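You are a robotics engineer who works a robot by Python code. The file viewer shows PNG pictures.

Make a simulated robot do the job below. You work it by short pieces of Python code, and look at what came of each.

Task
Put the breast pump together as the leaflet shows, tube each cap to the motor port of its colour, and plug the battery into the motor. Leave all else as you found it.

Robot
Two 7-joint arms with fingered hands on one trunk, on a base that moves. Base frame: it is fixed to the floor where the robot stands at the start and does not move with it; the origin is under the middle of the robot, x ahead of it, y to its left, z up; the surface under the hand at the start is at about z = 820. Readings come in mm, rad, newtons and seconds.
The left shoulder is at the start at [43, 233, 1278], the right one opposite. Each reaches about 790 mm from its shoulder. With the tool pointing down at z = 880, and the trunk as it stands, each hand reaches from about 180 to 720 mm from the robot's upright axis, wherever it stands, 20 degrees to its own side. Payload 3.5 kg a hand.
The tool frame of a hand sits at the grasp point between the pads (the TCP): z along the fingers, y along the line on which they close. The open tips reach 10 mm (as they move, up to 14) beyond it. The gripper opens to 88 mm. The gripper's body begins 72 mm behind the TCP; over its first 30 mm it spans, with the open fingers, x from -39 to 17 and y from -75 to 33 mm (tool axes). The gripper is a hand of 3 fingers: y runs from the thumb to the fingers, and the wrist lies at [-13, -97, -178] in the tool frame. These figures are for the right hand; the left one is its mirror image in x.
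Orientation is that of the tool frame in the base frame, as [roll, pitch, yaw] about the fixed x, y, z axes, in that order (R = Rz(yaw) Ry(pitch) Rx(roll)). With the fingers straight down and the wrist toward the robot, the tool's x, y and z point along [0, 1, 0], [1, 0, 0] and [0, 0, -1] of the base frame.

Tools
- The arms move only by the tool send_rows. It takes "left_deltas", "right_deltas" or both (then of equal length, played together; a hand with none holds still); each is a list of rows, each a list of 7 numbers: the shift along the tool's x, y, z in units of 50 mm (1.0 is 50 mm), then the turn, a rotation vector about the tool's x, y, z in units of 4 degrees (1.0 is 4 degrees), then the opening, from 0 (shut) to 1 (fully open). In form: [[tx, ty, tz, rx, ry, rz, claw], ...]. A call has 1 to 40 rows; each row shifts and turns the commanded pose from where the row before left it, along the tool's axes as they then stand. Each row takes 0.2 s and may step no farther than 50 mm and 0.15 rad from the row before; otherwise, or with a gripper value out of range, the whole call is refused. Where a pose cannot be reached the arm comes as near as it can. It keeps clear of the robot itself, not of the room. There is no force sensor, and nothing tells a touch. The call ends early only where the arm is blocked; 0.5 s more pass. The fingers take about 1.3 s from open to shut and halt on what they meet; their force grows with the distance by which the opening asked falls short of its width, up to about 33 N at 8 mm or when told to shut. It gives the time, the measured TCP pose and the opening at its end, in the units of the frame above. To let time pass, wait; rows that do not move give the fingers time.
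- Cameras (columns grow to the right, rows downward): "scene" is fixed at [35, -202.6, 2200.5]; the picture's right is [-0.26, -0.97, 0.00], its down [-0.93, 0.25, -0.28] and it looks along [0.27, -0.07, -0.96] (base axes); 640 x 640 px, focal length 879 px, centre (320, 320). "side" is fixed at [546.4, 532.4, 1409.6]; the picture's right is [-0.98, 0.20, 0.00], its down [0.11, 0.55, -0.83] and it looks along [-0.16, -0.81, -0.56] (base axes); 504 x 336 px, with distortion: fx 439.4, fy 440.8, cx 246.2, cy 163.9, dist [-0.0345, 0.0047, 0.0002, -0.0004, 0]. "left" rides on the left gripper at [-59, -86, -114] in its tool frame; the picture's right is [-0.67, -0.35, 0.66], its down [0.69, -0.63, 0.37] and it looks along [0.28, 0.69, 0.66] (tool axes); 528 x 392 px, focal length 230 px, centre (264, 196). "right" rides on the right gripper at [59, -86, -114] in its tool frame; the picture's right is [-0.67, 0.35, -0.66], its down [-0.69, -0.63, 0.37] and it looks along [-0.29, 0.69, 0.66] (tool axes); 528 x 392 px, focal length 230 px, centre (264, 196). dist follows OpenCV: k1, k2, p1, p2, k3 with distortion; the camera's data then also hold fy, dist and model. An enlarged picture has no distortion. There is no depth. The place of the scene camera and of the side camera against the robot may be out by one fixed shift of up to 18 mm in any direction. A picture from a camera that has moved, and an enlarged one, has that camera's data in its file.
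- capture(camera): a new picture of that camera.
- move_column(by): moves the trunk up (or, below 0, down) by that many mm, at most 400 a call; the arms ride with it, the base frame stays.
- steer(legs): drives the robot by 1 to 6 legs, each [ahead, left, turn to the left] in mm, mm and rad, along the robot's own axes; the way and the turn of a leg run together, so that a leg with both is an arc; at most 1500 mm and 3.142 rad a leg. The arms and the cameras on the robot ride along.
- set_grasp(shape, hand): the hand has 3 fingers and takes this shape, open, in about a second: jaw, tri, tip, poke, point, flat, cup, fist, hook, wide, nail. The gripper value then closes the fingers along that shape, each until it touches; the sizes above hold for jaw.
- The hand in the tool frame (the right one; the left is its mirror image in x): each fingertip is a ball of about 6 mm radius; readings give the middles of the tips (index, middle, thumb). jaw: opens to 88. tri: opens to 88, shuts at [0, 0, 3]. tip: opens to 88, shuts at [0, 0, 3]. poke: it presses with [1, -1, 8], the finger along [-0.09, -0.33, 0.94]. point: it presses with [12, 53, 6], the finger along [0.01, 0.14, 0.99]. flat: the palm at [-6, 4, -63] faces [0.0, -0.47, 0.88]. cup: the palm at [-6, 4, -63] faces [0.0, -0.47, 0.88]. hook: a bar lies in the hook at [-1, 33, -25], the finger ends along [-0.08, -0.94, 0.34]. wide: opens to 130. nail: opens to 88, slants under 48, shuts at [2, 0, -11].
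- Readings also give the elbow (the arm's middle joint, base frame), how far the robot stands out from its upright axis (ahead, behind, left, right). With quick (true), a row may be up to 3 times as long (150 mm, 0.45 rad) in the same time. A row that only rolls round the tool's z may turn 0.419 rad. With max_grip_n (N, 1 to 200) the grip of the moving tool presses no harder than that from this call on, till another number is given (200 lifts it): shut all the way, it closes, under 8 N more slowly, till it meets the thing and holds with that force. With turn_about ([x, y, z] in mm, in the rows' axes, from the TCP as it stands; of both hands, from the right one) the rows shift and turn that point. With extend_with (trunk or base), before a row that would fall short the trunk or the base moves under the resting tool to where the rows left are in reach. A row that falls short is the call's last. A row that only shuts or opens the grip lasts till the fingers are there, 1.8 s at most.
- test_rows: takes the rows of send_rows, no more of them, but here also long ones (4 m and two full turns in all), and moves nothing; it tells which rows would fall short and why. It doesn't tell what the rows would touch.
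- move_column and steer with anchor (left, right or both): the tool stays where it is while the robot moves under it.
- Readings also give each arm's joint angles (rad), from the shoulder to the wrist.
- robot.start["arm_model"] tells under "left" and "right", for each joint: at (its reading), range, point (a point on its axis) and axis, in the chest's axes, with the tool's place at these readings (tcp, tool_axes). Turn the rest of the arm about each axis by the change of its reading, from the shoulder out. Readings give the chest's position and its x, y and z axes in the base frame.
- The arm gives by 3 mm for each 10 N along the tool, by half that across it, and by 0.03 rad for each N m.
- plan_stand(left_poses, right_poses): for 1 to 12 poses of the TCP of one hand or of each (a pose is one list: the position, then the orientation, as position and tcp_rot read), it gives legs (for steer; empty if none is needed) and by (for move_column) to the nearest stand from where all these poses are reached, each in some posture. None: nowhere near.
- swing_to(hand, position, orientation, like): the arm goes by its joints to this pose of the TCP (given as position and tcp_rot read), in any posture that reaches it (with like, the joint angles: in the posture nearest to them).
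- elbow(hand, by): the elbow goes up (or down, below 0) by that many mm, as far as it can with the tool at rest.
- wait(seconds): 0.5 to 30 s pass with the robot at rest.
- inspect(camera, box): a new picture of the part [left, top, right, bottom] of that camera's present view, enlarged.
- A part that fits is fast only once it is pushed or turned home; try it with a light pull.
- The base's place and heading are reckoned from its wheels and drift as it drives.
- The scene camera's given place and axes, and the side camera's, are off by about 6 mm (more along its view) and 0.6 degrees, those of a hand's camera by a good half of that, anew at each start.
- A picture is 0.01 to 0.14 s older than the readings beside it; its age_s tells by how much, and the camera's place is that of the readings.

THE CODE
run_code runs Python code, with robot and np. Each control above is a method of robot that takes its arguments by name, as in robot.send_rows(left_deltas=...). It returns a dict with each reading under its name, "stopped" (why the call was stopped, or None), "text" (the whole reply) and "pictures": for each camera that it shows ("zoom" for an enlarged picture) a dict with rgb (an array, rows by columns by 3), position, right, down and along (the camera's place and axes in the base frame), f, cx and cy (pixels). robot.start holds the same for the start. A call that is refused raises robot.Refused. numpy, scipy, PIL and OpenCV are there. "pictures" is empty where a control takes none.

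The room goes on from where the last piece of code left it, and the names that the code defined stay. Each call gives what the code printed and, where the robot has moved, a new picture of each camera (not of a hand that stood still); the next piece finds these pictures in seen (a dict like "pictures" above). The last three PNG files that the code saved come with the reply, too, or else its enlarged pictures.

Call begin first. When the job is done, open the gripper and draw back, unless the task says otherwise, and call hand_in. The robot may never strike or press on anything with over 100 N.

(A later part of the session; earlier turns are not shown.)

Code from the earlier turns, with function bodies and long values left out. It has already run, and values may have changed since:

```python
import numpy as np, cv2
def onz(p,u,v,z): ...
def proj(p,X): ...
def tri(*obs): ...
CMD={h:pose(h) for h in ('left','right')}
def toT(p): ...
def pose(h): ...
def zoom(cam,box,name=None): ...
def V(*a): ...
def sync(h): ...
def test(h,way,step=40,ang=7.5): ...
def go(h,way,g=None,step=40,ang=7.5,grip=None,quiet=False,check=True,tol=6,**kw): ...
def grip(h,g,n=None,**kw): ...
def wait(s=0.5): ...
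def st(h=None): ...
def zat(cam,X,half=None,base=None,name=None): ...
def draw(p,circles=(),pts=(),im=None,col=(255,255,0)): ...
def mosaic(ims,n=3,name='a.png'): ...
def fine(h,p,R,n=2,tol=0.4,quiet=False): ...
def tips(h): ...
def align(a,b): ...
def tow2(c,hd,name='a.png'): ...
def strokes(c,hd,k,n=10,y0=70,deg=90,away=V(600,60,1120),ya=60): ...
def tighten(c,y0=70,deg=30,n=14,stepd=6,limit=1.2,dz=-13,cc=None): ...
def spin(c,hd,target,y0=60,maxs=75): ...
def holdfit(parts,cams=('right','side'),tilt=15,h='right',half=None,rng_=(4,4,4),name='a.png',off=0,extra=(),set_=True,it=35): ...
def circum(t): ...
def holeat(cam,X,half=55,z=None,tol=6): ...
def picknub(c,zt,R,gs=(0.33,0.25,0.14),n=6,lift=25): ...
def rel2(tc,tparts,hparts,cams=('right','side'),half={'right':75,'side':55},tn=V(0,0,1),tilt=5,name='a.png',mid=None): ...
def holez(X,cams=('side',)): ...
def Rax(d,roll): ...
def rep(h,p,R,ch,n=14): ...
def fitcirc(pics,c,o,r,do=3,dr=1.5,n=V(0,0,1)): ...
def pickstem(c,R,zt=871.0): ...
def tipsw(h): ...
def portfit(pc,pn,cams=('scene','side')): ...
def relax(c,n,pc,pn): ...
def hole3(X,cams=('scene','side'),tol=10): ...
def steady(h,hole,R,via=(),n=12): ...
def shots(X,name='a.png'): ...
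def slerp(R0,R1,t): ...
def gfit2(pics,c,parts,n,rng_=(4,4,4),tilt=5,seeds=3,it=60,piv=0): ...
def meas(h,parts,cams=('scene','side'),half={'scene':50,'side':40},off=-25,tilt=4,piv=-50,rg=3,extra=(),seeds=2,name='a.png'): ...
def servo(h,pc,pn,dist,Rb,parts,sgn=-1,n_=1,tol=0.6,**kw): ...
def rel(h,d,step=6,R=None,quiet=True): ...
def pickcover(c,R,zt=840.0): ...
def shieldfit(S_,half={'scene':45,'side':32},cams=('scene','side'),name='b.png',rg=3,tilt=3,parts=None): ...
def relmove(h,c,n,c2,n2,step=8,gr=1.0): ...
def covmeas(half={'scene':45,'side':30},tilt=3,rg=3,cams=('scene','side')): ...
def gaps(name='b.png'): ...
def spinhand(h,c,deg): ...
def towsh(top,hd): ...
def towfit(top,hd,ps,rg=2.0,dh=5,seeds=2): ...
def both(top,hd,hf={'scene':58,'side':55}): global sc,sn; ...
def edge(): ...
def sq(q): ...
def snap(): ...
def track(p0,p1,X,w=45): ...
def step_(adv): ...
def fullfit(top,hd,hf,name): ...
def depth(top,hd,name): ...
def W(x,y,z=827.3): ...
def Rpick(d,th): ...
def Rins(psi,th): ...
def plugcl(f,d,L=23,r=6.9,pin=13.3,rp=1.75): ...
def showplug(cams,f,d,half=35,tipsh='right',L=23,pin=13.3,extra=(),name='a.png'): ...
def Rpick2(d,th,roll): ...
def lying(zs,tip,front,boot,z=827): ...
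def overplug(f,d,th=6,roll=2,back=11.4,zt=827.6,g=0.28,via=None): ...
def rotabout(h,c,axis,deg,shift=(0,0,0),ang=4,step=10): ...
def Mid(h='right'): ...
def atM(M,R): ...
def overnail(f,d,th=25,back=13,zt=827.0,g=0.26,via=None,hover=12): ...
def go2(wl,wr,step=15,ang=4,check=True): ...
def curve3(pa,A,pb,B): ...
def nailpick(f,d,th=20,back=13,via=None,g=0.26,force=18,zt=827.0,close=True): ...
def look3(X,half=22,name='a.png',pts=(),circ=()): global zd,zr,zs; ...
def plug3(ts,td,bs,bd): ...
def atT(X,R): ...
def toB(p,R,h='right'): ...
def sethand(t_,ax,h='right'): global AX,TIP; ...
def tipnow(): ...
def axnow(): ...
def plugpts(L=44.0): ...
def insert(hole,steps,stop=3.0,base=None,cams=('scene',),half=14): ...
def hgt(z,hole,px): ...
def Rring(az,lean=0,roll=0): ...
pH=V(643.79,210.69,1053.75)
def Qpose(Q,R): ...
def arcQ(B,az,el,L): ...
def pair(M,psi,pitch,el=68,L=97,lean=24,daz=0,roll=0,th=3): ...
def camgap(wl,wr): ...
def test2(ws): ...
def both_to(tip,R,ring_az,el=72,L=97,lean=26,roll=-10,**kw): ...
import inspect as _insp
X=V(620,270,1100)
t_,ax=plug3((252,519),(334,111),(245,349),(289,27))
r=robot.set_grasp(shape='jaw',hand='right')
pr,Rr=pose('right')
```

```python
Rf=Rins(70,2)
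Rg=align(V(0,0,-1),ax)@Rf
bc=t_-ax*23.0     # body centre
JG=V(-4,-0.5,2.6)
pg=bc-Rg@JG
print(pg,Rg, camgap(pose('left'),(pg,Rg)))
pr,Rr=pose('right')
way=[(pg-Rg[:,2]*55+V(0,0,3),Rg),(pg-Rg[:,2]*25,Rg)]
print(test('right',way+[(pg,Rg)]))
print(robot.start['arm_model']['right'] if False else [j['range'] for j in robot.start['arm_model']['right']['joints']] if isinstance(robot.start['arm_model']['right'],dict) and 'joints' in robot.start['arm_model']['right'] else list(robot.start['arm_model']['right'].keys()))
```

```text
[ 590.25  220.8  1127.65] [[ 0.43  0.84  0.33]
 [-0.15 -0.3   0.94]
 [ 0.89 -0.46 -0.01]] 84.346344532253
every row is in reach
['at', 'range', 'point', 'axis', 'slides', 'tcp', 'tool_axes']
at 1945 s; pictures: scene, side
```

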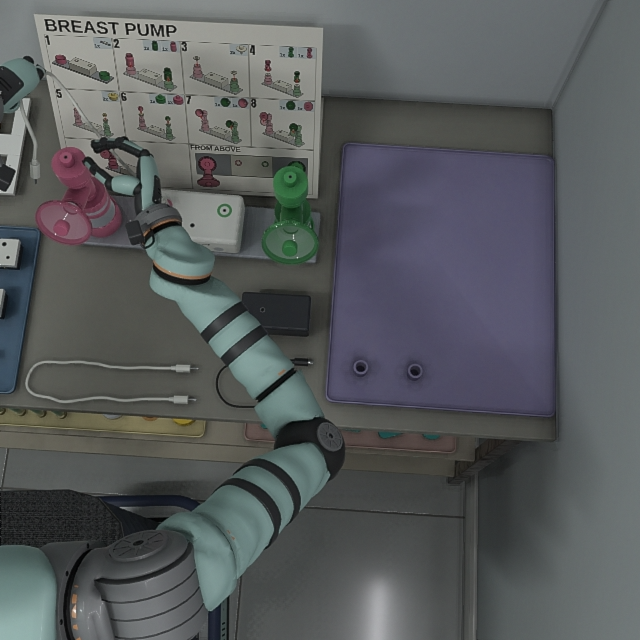

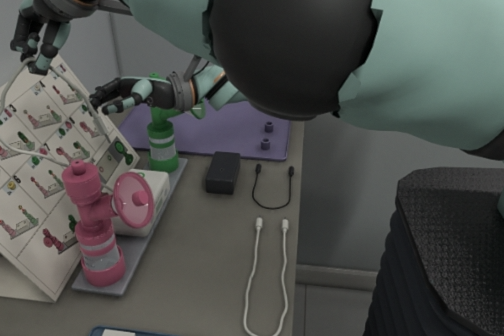

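```python
go('right',way,g=34/88,step=15,ang=5,tol=12)
wait(0.8)
st()
zs=zat('scene',bc,half=30); zd=zat('side',bc,half=35)
```

```text
right [ 580.48  198.96 1125.8 ] err [-1.45  1.73 -1.99] rot [ 0.14 -0.11  0.05] w 34.4 elb [ 260. -150. 1068.]
left [ 663.4   230.52 1192.9 ] x [0.48 0.77 0.43] y [ 0.8  -0.58  0.15] z [ 0.37  0.27 -0.89] w 0.0 J [ 1.78  0.41 -1.39  1.1   1.37 -1.15  0.74] el [ 334.  470. 1339.]
right [ 580.52  198.55 1125.8 ] x [ 0.43 -0.15  0.89] y [ 0.84 -0.3  -0.46] z [ 0.34  0.94 -0.  ] w 34.4 J [ 0.62  0.65 -0.53  1.92  0.67 -0.87  2.65] el [ 260. -150. 1068.]
at 1949 s; pictures: scene, right, side, 4236_zoom.png, 4238_zoom.png
```

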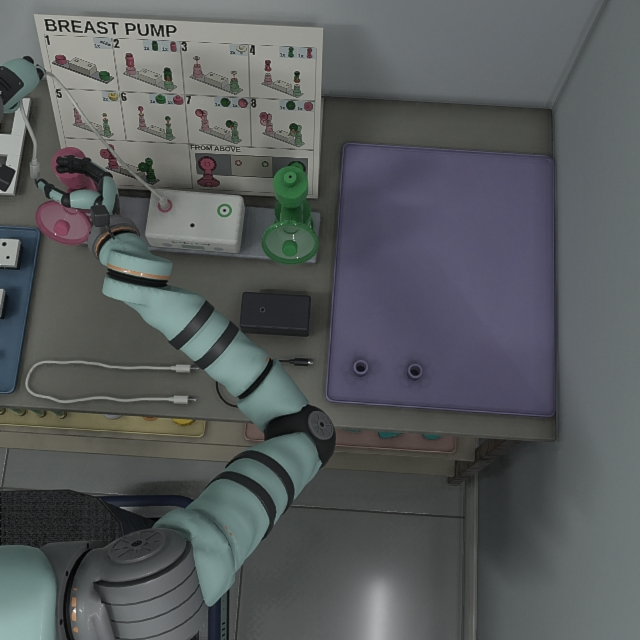

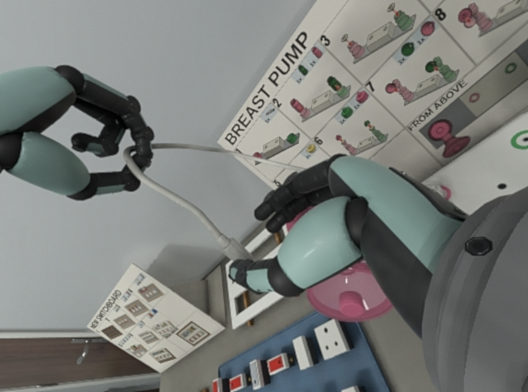

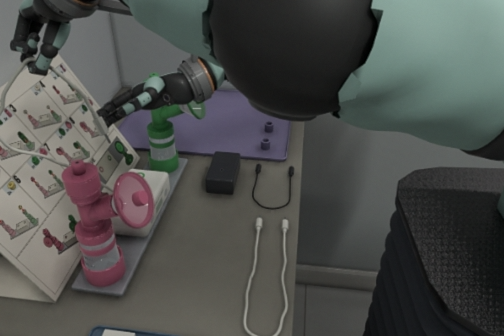

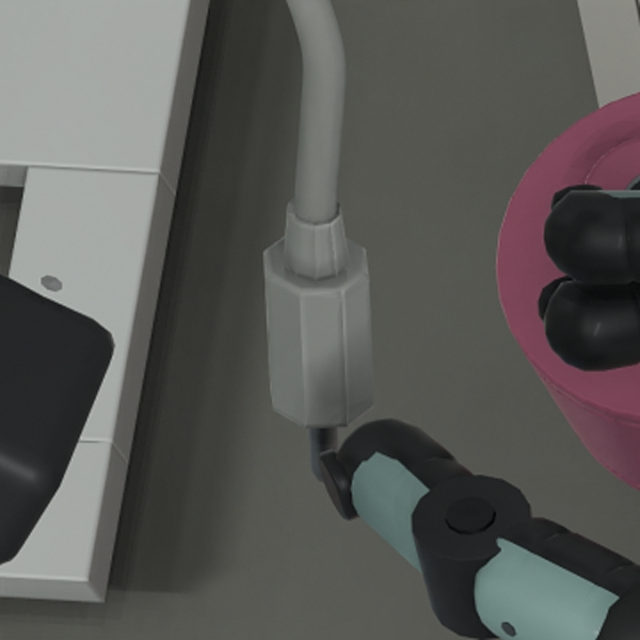

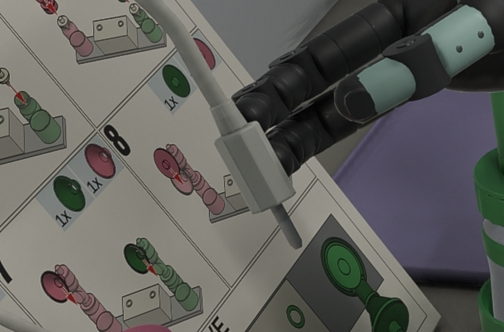

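```python
t_,ax=plug3((323,467),(296,242),(313,207),(223,108))
tw=tipsw('right'); print(tw)
print([np.round(proj(zs,x),0) for x in tw],[np.round(proj(zd,x),0) for x in tw])
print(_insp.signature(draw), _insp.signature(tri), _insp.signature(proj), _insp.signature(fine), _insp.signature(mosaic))
```

```text
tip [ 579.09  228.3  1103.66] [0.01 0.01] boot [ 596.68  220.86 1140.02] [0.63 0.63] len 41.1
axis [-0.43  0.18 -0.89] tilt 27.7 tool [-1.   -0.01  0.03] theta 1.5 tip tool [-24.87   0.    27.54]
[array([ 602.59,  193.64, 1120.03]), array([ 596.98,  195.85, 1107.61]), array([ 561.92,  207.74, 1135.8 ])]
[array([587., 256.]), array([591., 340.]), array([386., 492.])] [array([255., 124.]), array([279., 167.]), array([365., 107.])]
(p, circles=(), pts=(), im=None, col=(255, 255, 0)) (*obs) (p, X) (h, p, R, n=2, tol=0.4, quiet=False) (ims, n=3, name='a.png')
at 1949 s; pictures: none, as the robot has not moved
```

```python
o=[]
for i,(a,b) in enumerate([((592,238),(255,112)),((592,325),(281,155)),((392,470),(359,98))]):
    X=tri((zs,a),(zd,b))
    print(X)
    X=X[0] if isinstance(X,tuple) else X
    o.append(X-tw[i])
print(np.round(o,2))
```

```text
Traceback (most recent call last):
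  File "code316", line 3, in <module>
    X=tri((zs,a),(zd,b))
ValueError: not enough values to unpack (expected 3, got 2)
at 1949 s; pictures: none, as the robot has not moved
```

```python
o=[]
for i,(a,b) in enumerate([((592,238),(255,112)),((592,325),(281,155)),((392,470),(359,98))]):
    X=tri((zs,*a),(zd,*b))
    print(X)
    X=X[0] if isinstance(X,tuple) else X
    o.append(X-tw[i])
print(np.round(o,2))
```

```text
(array([ 603.11,  192.11, 1123.27]), array([0.41, 0.41]))
(array([ 596.74,  194.55, 1111.23]), array([0.57, 0.57]))
(array([ 563.86,  206.67, 1137.88]), array([0.1, 0.1]))
[[ 0.51 -1.52  3.24]
 [-0.24 -1.3   3.62]
 [ 1.94 -1.06  2.08]]
at 1949 s; pictures: none, as the robot has not moved
```

```python
OFF=V(0.7,-1.3,2.8)
Rg=align(V(0,0,-1),ax)@Rf
bc=t_-ax*23.0
pg=bc-Rg@JG-OFF
go('right',[(pg,Rg)],step=8,tol=12)
fine('right',pg,Rg)
grip('right',18/88)
wait(0.5)
st(); print(tips('right'))
zs=zat('scene',bc,half=22); zd=zat('side',bc,half=28)
```

```text
right [ 590.09  223.83 1124.1 ] err [ 0.53  1.58 -0.45] rot [ 0.04 -0.15 -0.11] w 34.4 elb [ 272. -127. 1067.]
fine right [ 589.81  222.24 1125.5 ] err [ 0.25 -0.    0.95] rot [0.15 0.42 0.49] elb [ 276. -126. 1067.]
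right [ 589.78  222.02 1125.5 ] err [-0.03 -0.22  0.  ] rot [0. 0. 0.] w 16.6 elb [ 274. -128. 1070.]
left [ 663.36  230.61 1192.9 ] x [0.48 0.77 0.43] y [ 0.8  -0.58  0.15] z [ 0.37  0.27 -0.89] w 0.0 J [ 1.78  0.41 -1.39  1.1   1.37 -1.15  0.74] el [ 334.  470. 1339.]
right [ 589.78  222.02 1125.5 ] x [ 0.45 -0.15  0.88] y [ 0.83 -0.29 -0.47] z [ 0.32  0.95 -0.01] w 16.6 J [ 0.67  0.58 -0.55  1.86  0.67 -0.9   2.65] el [ 276. -128. 1065.]
[[  4.5  14.9   4.1]
 [ -9.   14.7   3. ]
 [  0.1 -15.9   3. ]]
at 1953 s; pictures: scene, right, side, 4247_zoom.png, 4249_zoom.png
```

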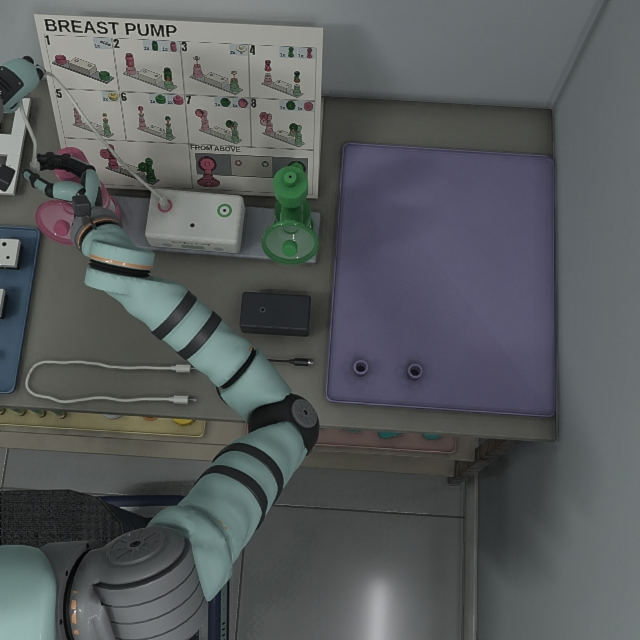

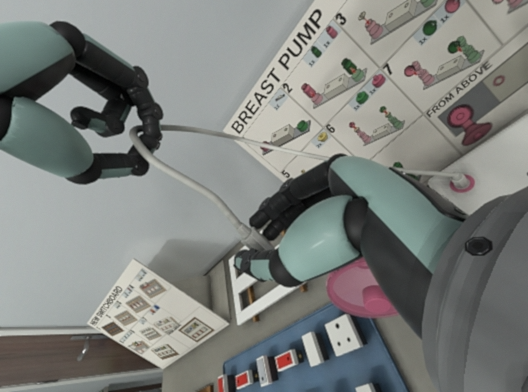

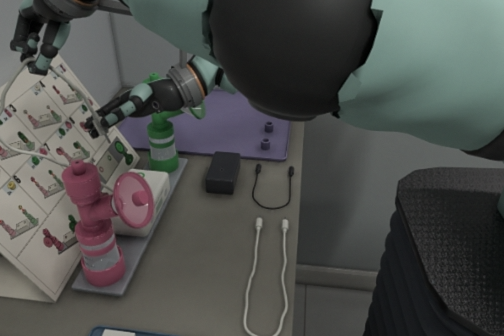

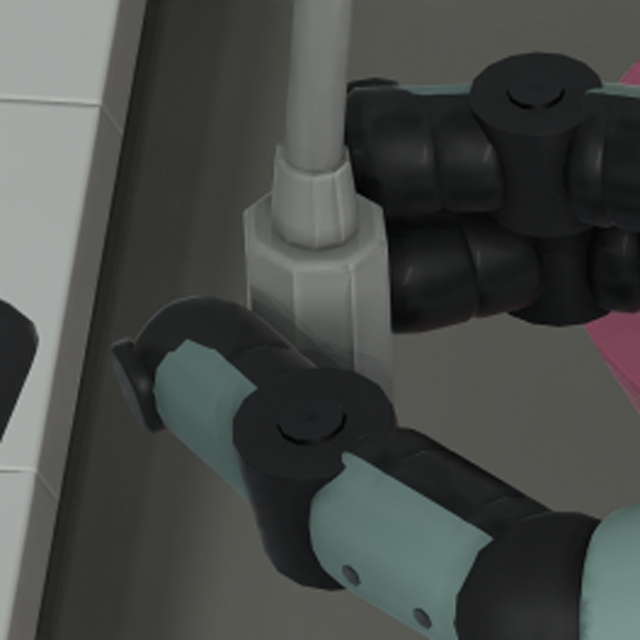

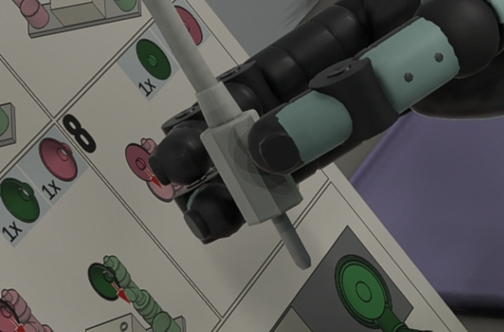

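```python
grip('right',0,n=8)
wait(0.5)
st(); print(tips('right'))
zs=zat('scene',bc,half=22); zd=zat('side',bc,half=28)
```

```text
right [ 589.75  222.11 1125.5 ] err [-0.06 -0.13  0.  ] rot [0. 0. 0.] w 7.4 elb [ 276. -128. 1065.]
left [ 663.36  230.61 1192.8 ] x [0.48 0.77 0.43] y [ 0.8  -0.58  0.15] z [ 0.37  0.27 -0.89] w 0.0 J [ 1.78  0.41 -1.39  1.1   1.37 -1.15  0.74] el [ 334.  470. 1339.]
right [ 589.75  222.11 1125.5 ] x [ 0.45 -0.15  0.88] y [ 0.83 -0.29 -0.47] z [ 0.32  0.95 -0.01] w 6.7 J [ 0.67  0.58 -0.55  1.86  0.67 -0.9   2.65] el [ 276. -128. 1065.]
[[  4.9   7.7   3.1]
 [ -8.9  10.    2.8]
 [  0.1 -11.4   4. ]]
at 1955 s; pictures: scene, right, side, 4254_zoom.png, 4256_zoom.png
```

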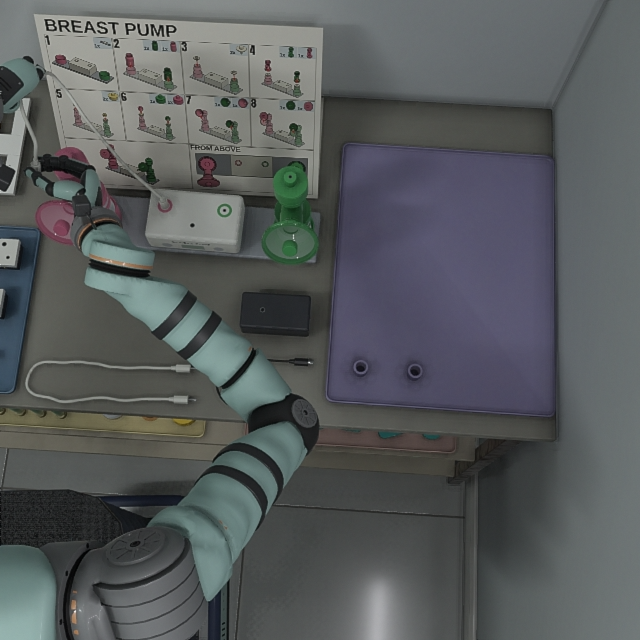

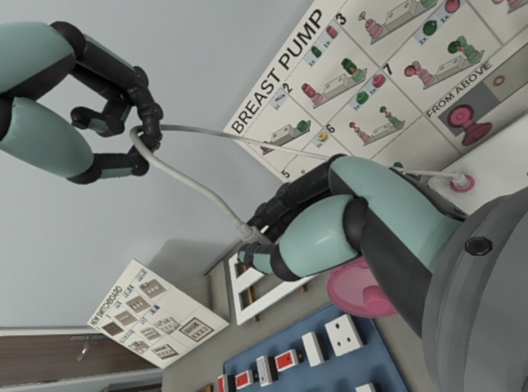

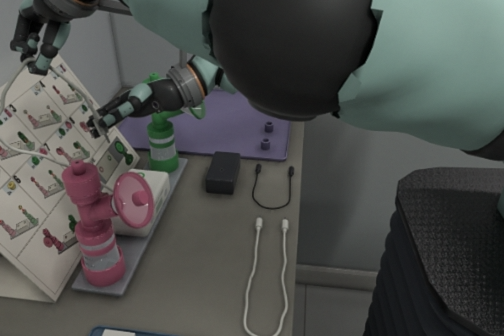

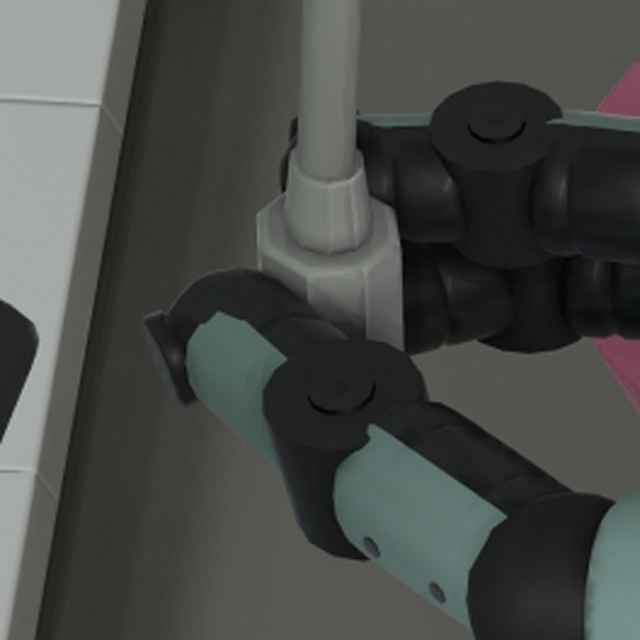

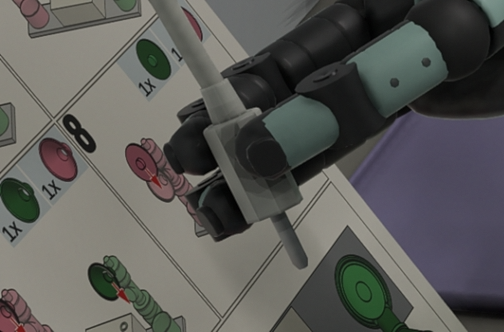

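```python
sethand(t_+ax*1.75,ax)
Rf=Rins(70,2)
pt=atT(pH+V(0,0,15),Rf)
print(pt)
pl,Rl=pose('left'); pr,Rr=pose('right')
wl=(pl+V(14,-4,-8),Rl)
wr=pt if isinstance(pt,tuple) else (pt,Rf)
print(camgap(wl,wr))
go2([wl],[wr],step=8,ang=3)
wait(0.6)
st(); print(tips('right'))
zs=zat('scene',pH+V(0,0,22),half=20); zd=zat('side',pH+V(0,0,22),half=28)
```

```text
(array([ 643.61,  209.1 , 1095.52]), array([[ 0.01,  0.94,  0.34],
       [ 0.03, -0.34,  0.94],
       [ 1.  ,  0.  , -0.03]]))
112.30149783424037
left [ 676.81  227.12 1186.7 ] x [0.48 0.77 0.43] y [ 0.8  -0.58  0.15] z [ 0.37  0.27 -0.89] w 0.0 J [ 1.77  0.36 -1.38  0.99  1.37 -1.11  0.68] el [ 335.  451. 1327.]
right [ 642.97  210.39 1095.6 ] x [0.01 0.03 1.  ] y [ 0.94 -0.35  0.  ] z [ 0.35  0.94 -0.04] w 6.5 J [ 0.64  0.49 -0.55  1.55  0.14 -0.35  2.29] el [ 266. -103. 1051.]
[[  4.9   7.7   3.1]
 [ -8.9  10.    2.8]
 [  0.1 -11.4   4. ]]
at 1958 s; pictures: scene, right, left, side, 4262_zoom.png, 4264_zoom.png
```

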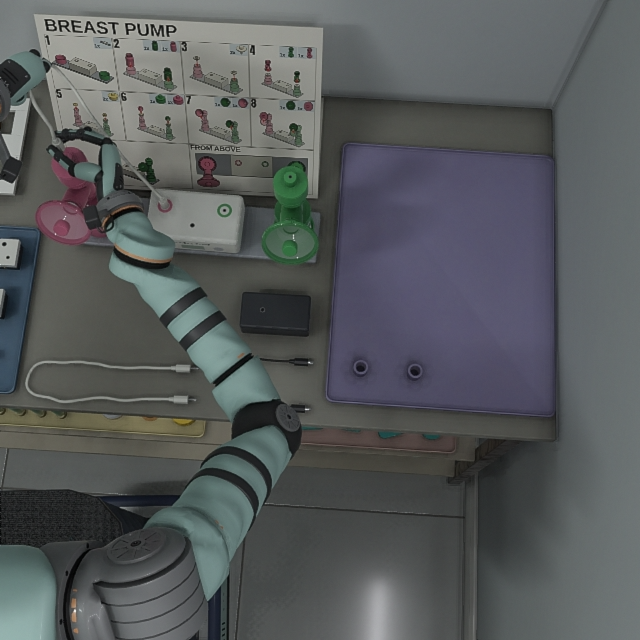

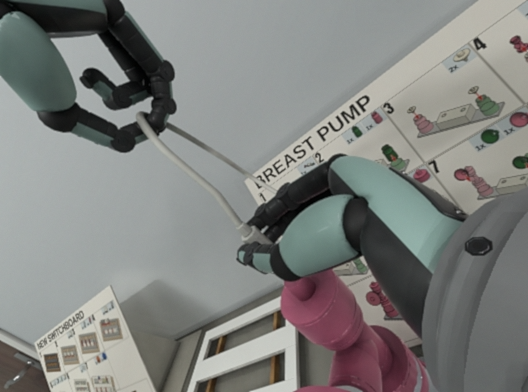

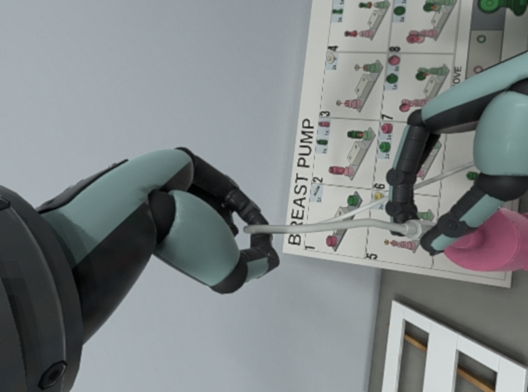

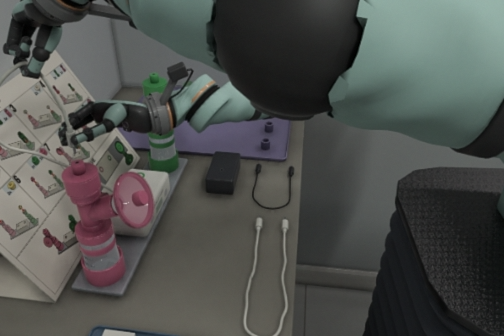

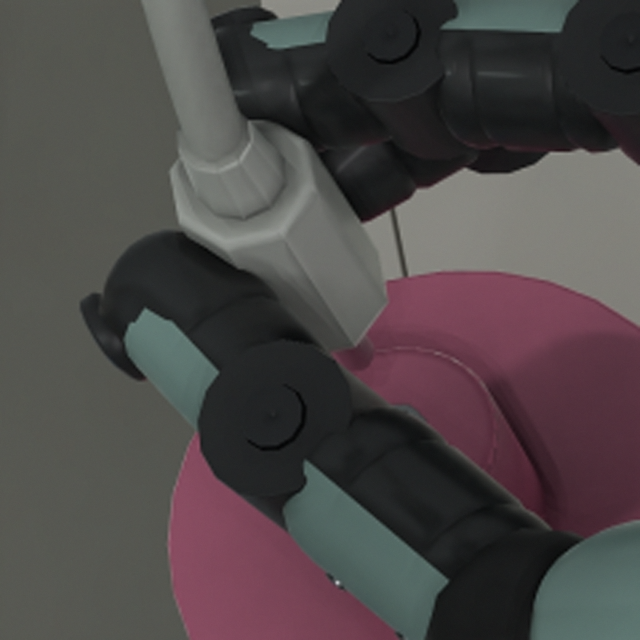

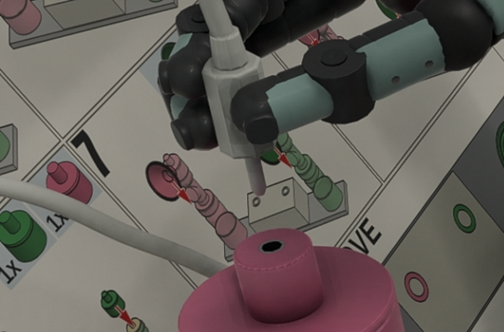

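```python
t_,ax=plug3((355,351),(258,189),(215,146),(224,32))
print(tri((zs,395,434),(zd,271,246)))
```

```text
tip [ 643.93  209.89 1069.49] [0.02 0.02] boot [ 641.89  209.78 1111.64] [0.44 0.44] len 42.2
axis [ 0.05  0.   -1.  ] tilt 2.8 tool [-1.    0.04  0.05] theta 3.1 tip tool [-26.11   0.97   0.79]
(array([ 643.84,  210.71, 1053.83]), array([0.06, 0.06]))
at 1958 s; pictures: none, as the robot has not moved
```

```python
sethand(t_+ax*1.75,ax)
pr,Rr=pose('right'); pl,Rl=pose('left')
Rf=align(ax,V(0,0,-1))@Rr
wr=atT(pH+V(0,0,3.5),Rf)
sync('left'); sync('right')
go2([(pl+V(0,0,-18),Rl)],[wr],step=5,ang=2)
wait(0.5)
st(); print(tips('right')); print(tipnow(),axnow())
zs=zat('scene',pH+V(0,0,12),half=20); zd=zat('side',pH+V(0,0,12),half=24)
```

```text
left [ 676.68  227.5  1170.1 ] x [0.48 0.77 0.43] y [ 0.8  -0.58  0.15] z [ 0.37  0.27 -0.89] w 0.0 J [ 1.75  0.36 -1.39  1.01  1.33 -1.09  0.7 ] el [ 335.  455. 1319.]
right [ 644.69  209.73 1084.7 ] x [0.06 0.03 1.  ] y [ 0.94 -0.35 -0.04] z [ 0.35  0.94 -0.05] w 6.1 J [ 0.65  0.5  -0.57  1.53  0.19 -0.37  2.3 ] el [ 268. -108. 1056.]
[[  4.9   7.7   3.1]
 [ -8.9  10.    2.8]
 [  0.1 -11.4   4. ]]
[ 643.79  210.69 1057.25] [ 0. -0. -1.]
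at 1960 s; pictures: scene, right, left, side, 4270_zoom.png, 4272_zoom.png
```

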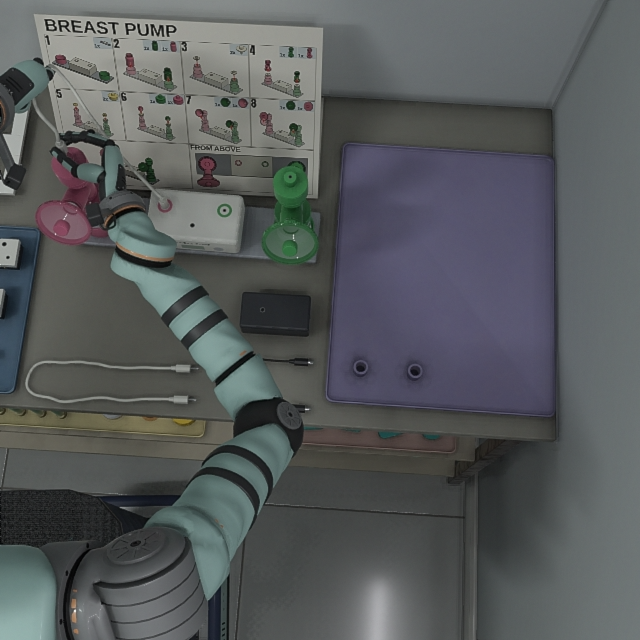

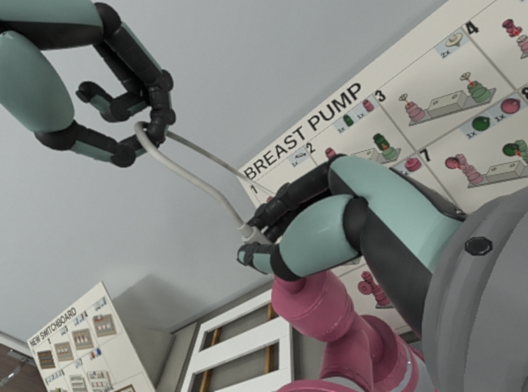

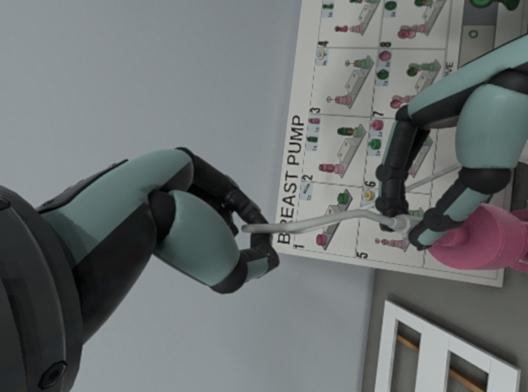

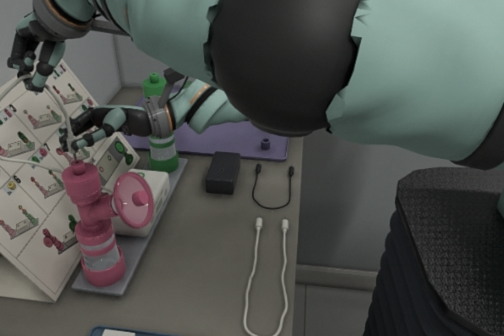

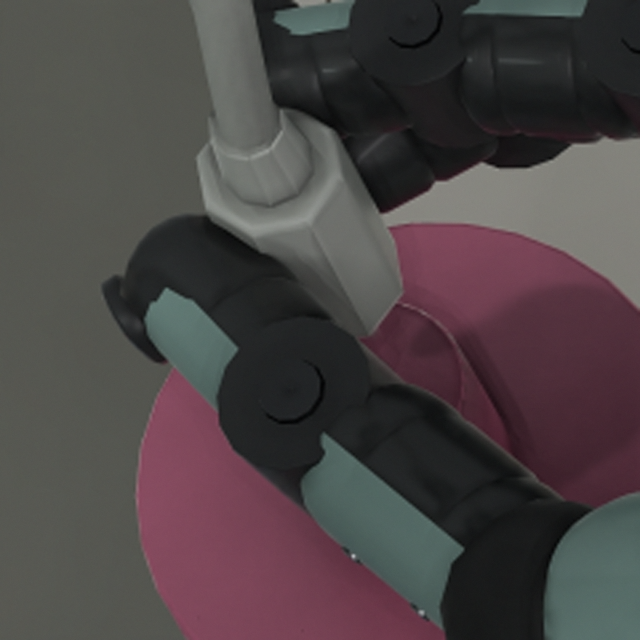

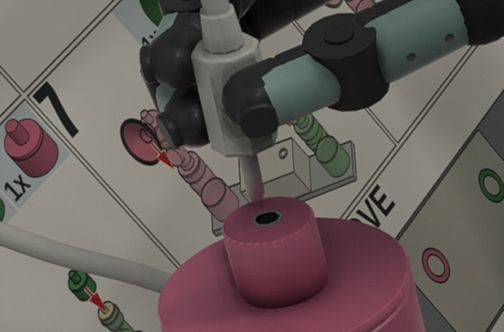

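```python
zd2=zat('side',pH+V(0,0,6),half=14)
for hh in (0,3,5.25,8,13): print(hh,np.round(proj(zd2,pH+V(0,0,hh)),1), np.round(proj(zd,pH+V(0,0,hh)),1), np.round(proj(zs,pH+V(0,0,hh)),1))
b=tri((zs,249,131),(zd,218,13)); print(b)
zl=zoom('left',[370,180,480,280])
```

```text
0 [265.2 208.7] [267.2 218.1] [363.3 386.2]
3 [259.7 187.7] [264.  205.9] [353.9 370.6]
5.25 [255.6 171.9] [261.6 196.8] [346.8 358.9]
8 [250.5 152.5] [258.6 185.5] [338.2 344.4]
13 [241.3 117. ] [253.2 164.8] [322.4 318.1]
(array([ 644.61,  207.73, 1100.3 ]), array([0.15, 0.15]))
at 1960 s; pictures: 4275_zoom.png, 4276_zoom.png
```

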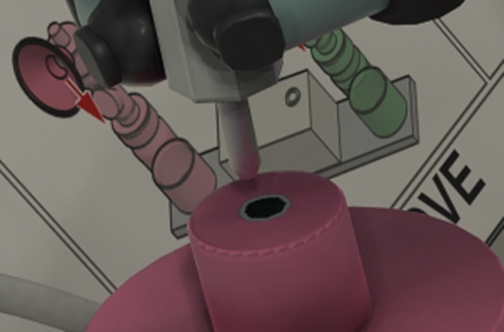

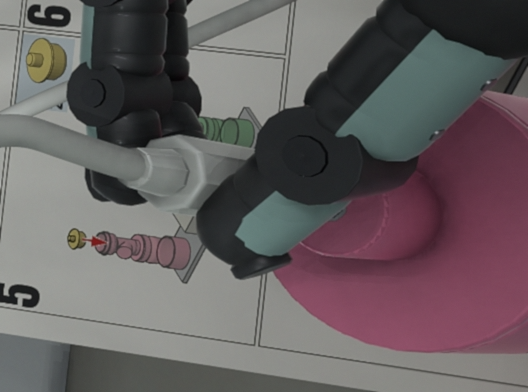

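```python
print(tri((zs,367,343),(zd2,246,168)))
for z in (1057.5,1058.2,1059): print(onz(zd2,246,168,z))
print(pose('right'), CMD['right'])
```

```text
(array([ 645.74,  209.34, 1058.48]), array([0.03, 0.03]))
[ 646.66  207.96 1057.5 ]
[ 646.03  208.94 1058.2 ]
[ 645.3   210.06 1059.  ]
(array([ 644.69,  209.73, 1084.7 ]), array([[ 0.06,  0.94,  0.35],
       [ 0.03, -0.35,  0.94],
       [ 1.  , -0.04, -0.05]])) (array([ 644.63,  210.03, 1085.02]), array([[ 0.06,  0.94,  0.34],
       [ 0.04, -0.35,  0.94],
       [ 1.  , -0.04, -0.05]]))
at 1960 s; pictures: none, as the robot has not moved
```

```python
t_=V(645.8,209.3,1058.4); bt=V(644.6,207.7,1100.3)
ax=(t_-bt)/np.linalg.norm(t_-bt); print(ax)
sethand(t_+ax*1.75,ax)
pr,Rr=pose('right')
wr=atT(pH+V(0,0,0.8),Rr)
go('right',[wr],step=3,tol=12)
print(tips('right'))
zs=zat('scene',pH+V(0,0,12),half=20); zd2=zat('side',pH+V(0,0,6),half=14); zd=zat('side',pH+V(0,0,12),half=30)
```

```text
[ 0.03  0.04 -1.  ]
right [ 642.97  211.88 1082.  ] err [ 0.43  0.59 -0.92] rot [ 0. -0.  0.] w 6.1 elb [ 268. -105. 1052.]
[[  4.9   7.7   3.1]
 [ -8.9  10.    2.8]
 [  0.1 -11.4   4. ]]
at 1960 s; pictures: scene, side, 4279_zoom.png, 4281_zoom.png, 4283_zoom.png
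```

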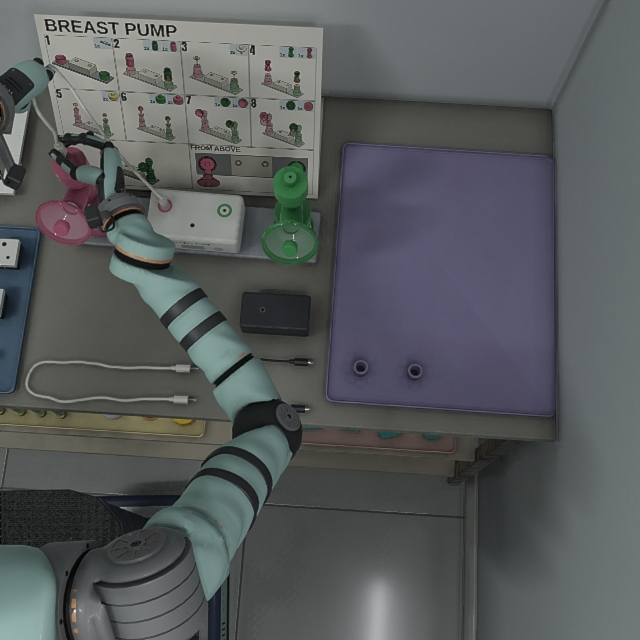

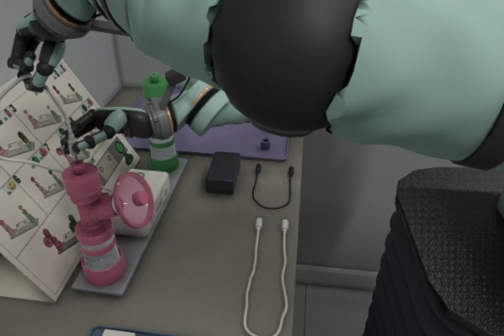

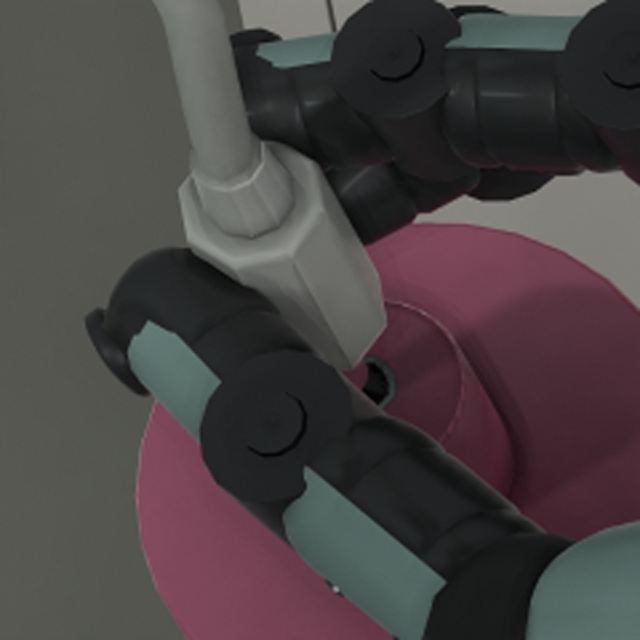

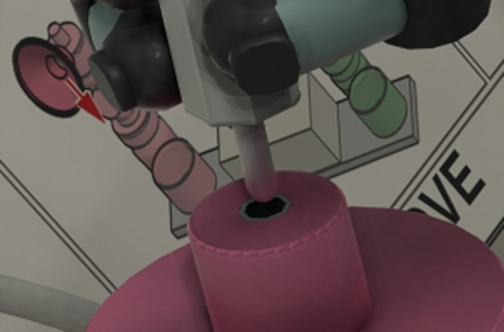

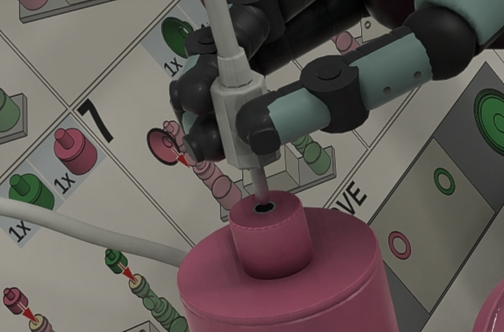

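```python
B0=(CMD['right'][0].copy(),CMD['right'][1].copy()); P0=pose('right')[0].copy()
def dn(ds,h='right',stop=3.0,dirn=V(0,0,-1)):
    for d_ in ds:
        go(h,[(B0[0]+dirn*d_,B0[1])],step=3,check=False,quiet=True)
        p_=pose(h)[0]; got=(p_-P0)@dirn
        print('cmd %.1f got %.1f lag %.1f lat'%(d_,got,d_-got),np.round(p_-P0-dirn*got,2))
        if d_-got>stop: print('stop'); break
dn([2.5,5,7.5])
zs=zat('scene',pH+V(0,0,12),half=20); zd2=zat('side',pH+V(0,0,6),half=14); zd=zat('side',pH+V(0,0,12),half=30)
```

```text
cmd 2.5 got 0.5 lag 2.0 lat [-1.81  0.31  0.  ]
cmd 5.0 got 3.4 lag 1.6 lat [-1.33 -1.32  0.  ]
cmd 7.5 got 6.2 lag 1.3 lat [-1.7  -0.29  0.  ]
at 1962 s; pictures: scene, right, side, 4289_zoom.png, 4291_zoom.png, 4293_zoom.png
```

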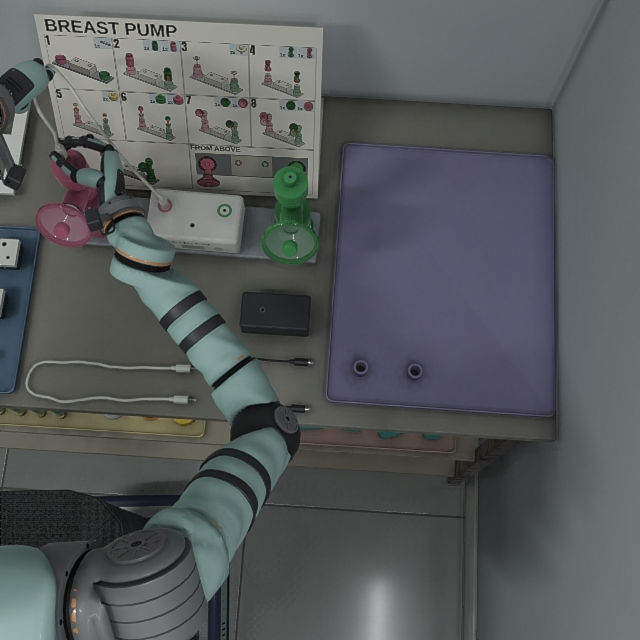

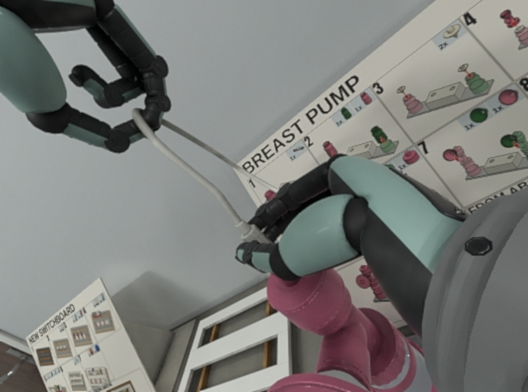

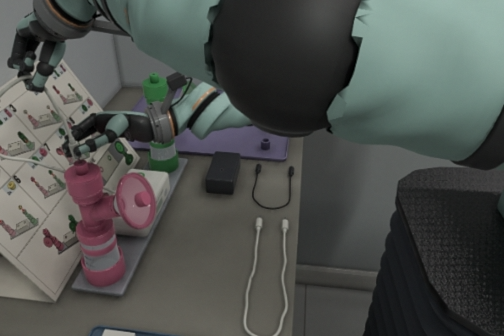

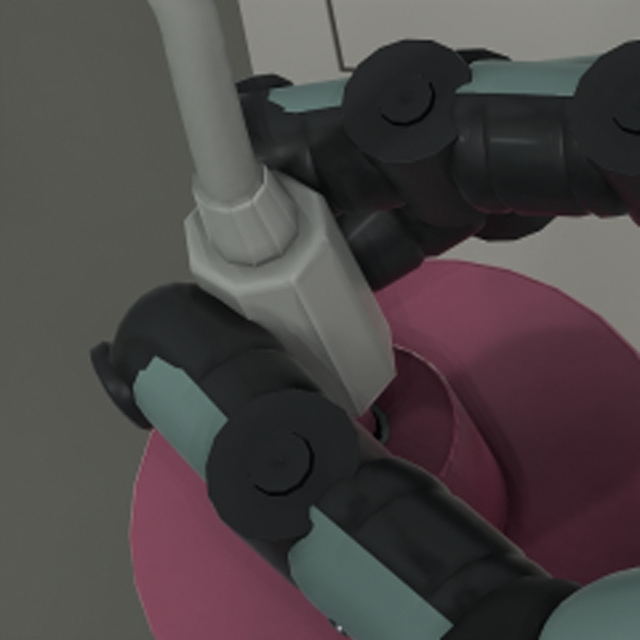

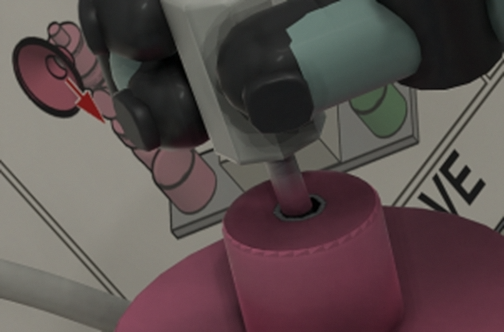

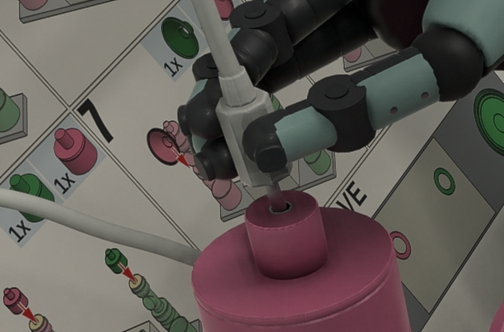

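```python
bt=tri((zs,230,184),(zd,229,73)); print(bt)
hh=onz(zd2,300,207,1053.75); print(hh, proj(zs,hh))
a=hh-bt[0]; print(a,np.linalg.norm(a),a/np.linalg.norm(a))
print(pose('right'),CMD['right'])
```

```text
(array([ 643.12,  211.08, 1093.84]), array([0.48, 0.48]))
[ 639.85  209.78 1053.75] [366.87 427.04]
[ -3.27  -1.3  -40.09] 40.239249210316345 [-0.08 -0.03 -1.  ]
(array([ 641.26,  211.59, 1075.8 ]), array([[ 0.06,  0.94,  0.35],
       [ 0.03, -0.35,  0.94],
       [ 1.  , -0.04, -0.05]])) (array([ 642.54,  211.29, 1075.42]), array([[ 0.06,  0.94,  0.35],
       [ 0.03, -0.35,  0.94],
       [ 1.  , -0.04, -0.05]]))
at 1962 s; pictures: none, as the robot has not moved
```

```python
a=a/np.linalg.norm(a)
Q=align(a,V(0,0,-1))
pc,Rc=CMD['right']
Bc=bt[0]
pn=Bc+Q@(pc-Bc)+V(0.4,-0.3,0); Rn=Q@Rc
go('right',[(pn,Rn)],step=2,ang=1.5,check=False)
grip('right',0,n=14)
st(); print(tips('right'))
zs=zat('scene',pH+V(0,0,12),half=20); zd2=zat('side',pH+V(0,0,6),half=14); zd=zat('side',pH+V(0,0,12),half=30)
```

```text
right [ 644.41  210.8  1076.6 ] err [-0.02 -0.78  1.15] rot [-0.17  0.25  0.25] w 7.6 elb [ 259.  -90. 1037.]
right [ 644.16  210.92 1076.8 ] err [-0.28 -0.66  1.35] rot [-0.17  0.25  0.13] w 6.2 elb [ 259.  -90. 1037.]
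left [ 676.39  227.72 1170.  ] x [0.48 0.77 0.43] y [ 0.8  -0.58  0.15] z [ 0.37  0.27 -0.89] w 0.0 J [ 1.75  0.36 -1.39  1.    1.33 -1.09  0.7 ] el [ 335.  455. 1319.]
right [ 644.16  210.92 1076.8 ] x [-0.02  0.01  1.  ] y [ 0.94 -0.34  0.02] z [0.34 0.94 0.  ] w 6.2 J [ 0.6   0.42 -0.51  1.47  0.06 -0.22  2.24] el [ 259.  -90. 1037.]
[[  4.9   7.7   3.1]
 [ -8.    8.8   2.6]
 [ -0.1 -10.5   2.2]]
at 1964 s; pictures: scene, right, side, 4298_zoom.png, 4300_zoom.png, 4302_zoom.png
```

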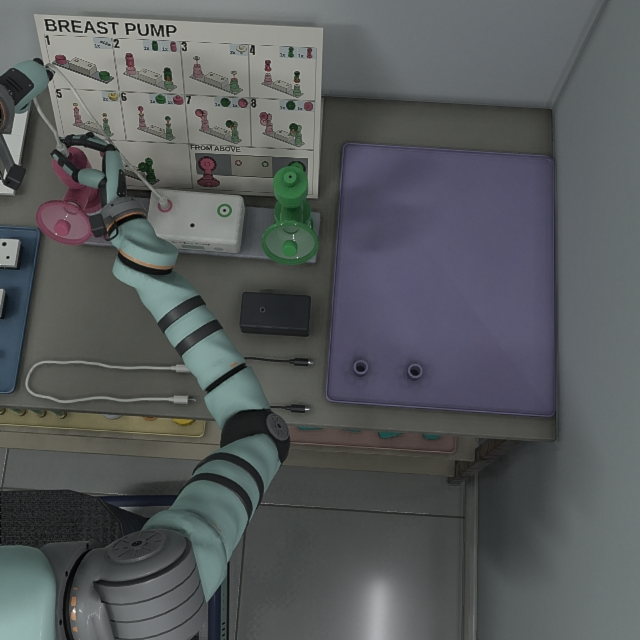

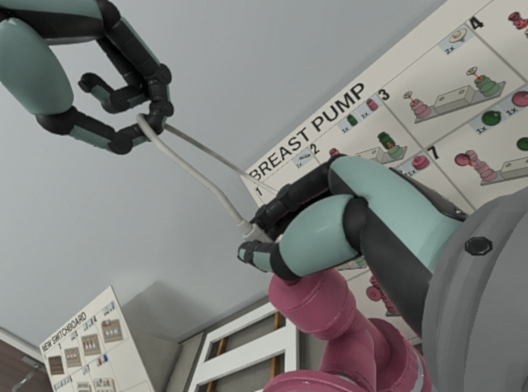

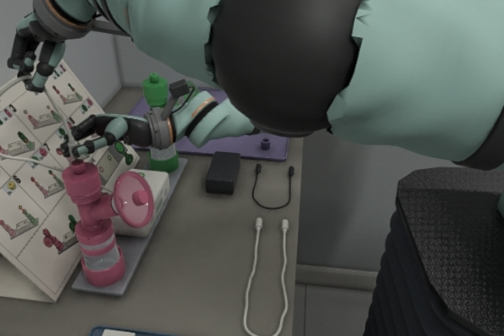

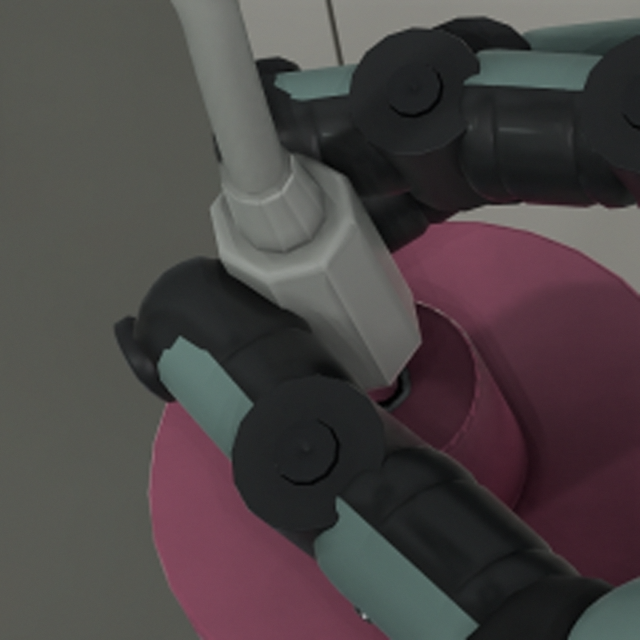

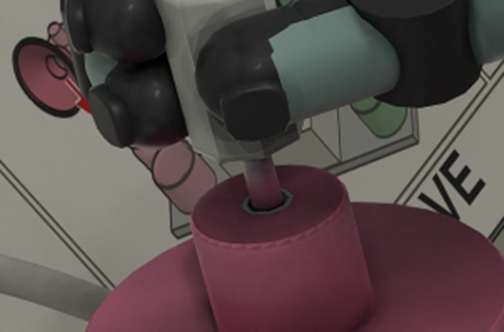

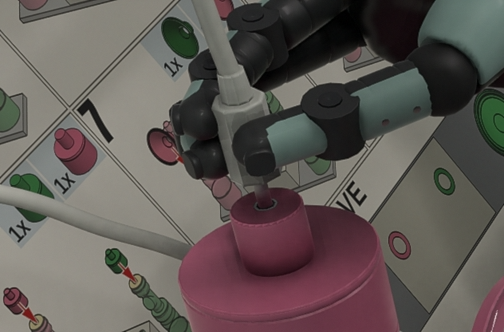

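```python
B0=(CMD['right'][0]+V(0,1.0,0),CMD['right'][1].copy()); P0=pose('right')[0]+V(0,1.0,0)
dn([2.5,5,7.5,10],stop=3.5)
print(tips('right'))
zs=zat('scene',pH+V(0,0,12),half=20); zd2=zat('side',pH+V(0,0,6),half=14); zd=zat('side',pH+V(0,0,12),half=30)
```

```text
cmd 2.5 got 0.9 lag 1.6 lat [0.57 0.37 0.  ]
cmd 5.0 got 5.5 lag -0.5 lat [-0.21 -1.61  0.  ]
cmd 7.5 got 8.5 lag -1.0 lat [ 2.23 -0.1   0.  ]
cmd 10.0 got 11.9 lag -1.9 lat [0.35 0.4  0.  ]
[[ 6.1  4.7  2.8]
 [-9.2  3.5 -0.4]
 [ 0.8 -1.6  0. ]]
at 1968 s; pictures: scene, right, side, 4309_zoom.png, 4311_zoom.png, 4313_zoom.png
```

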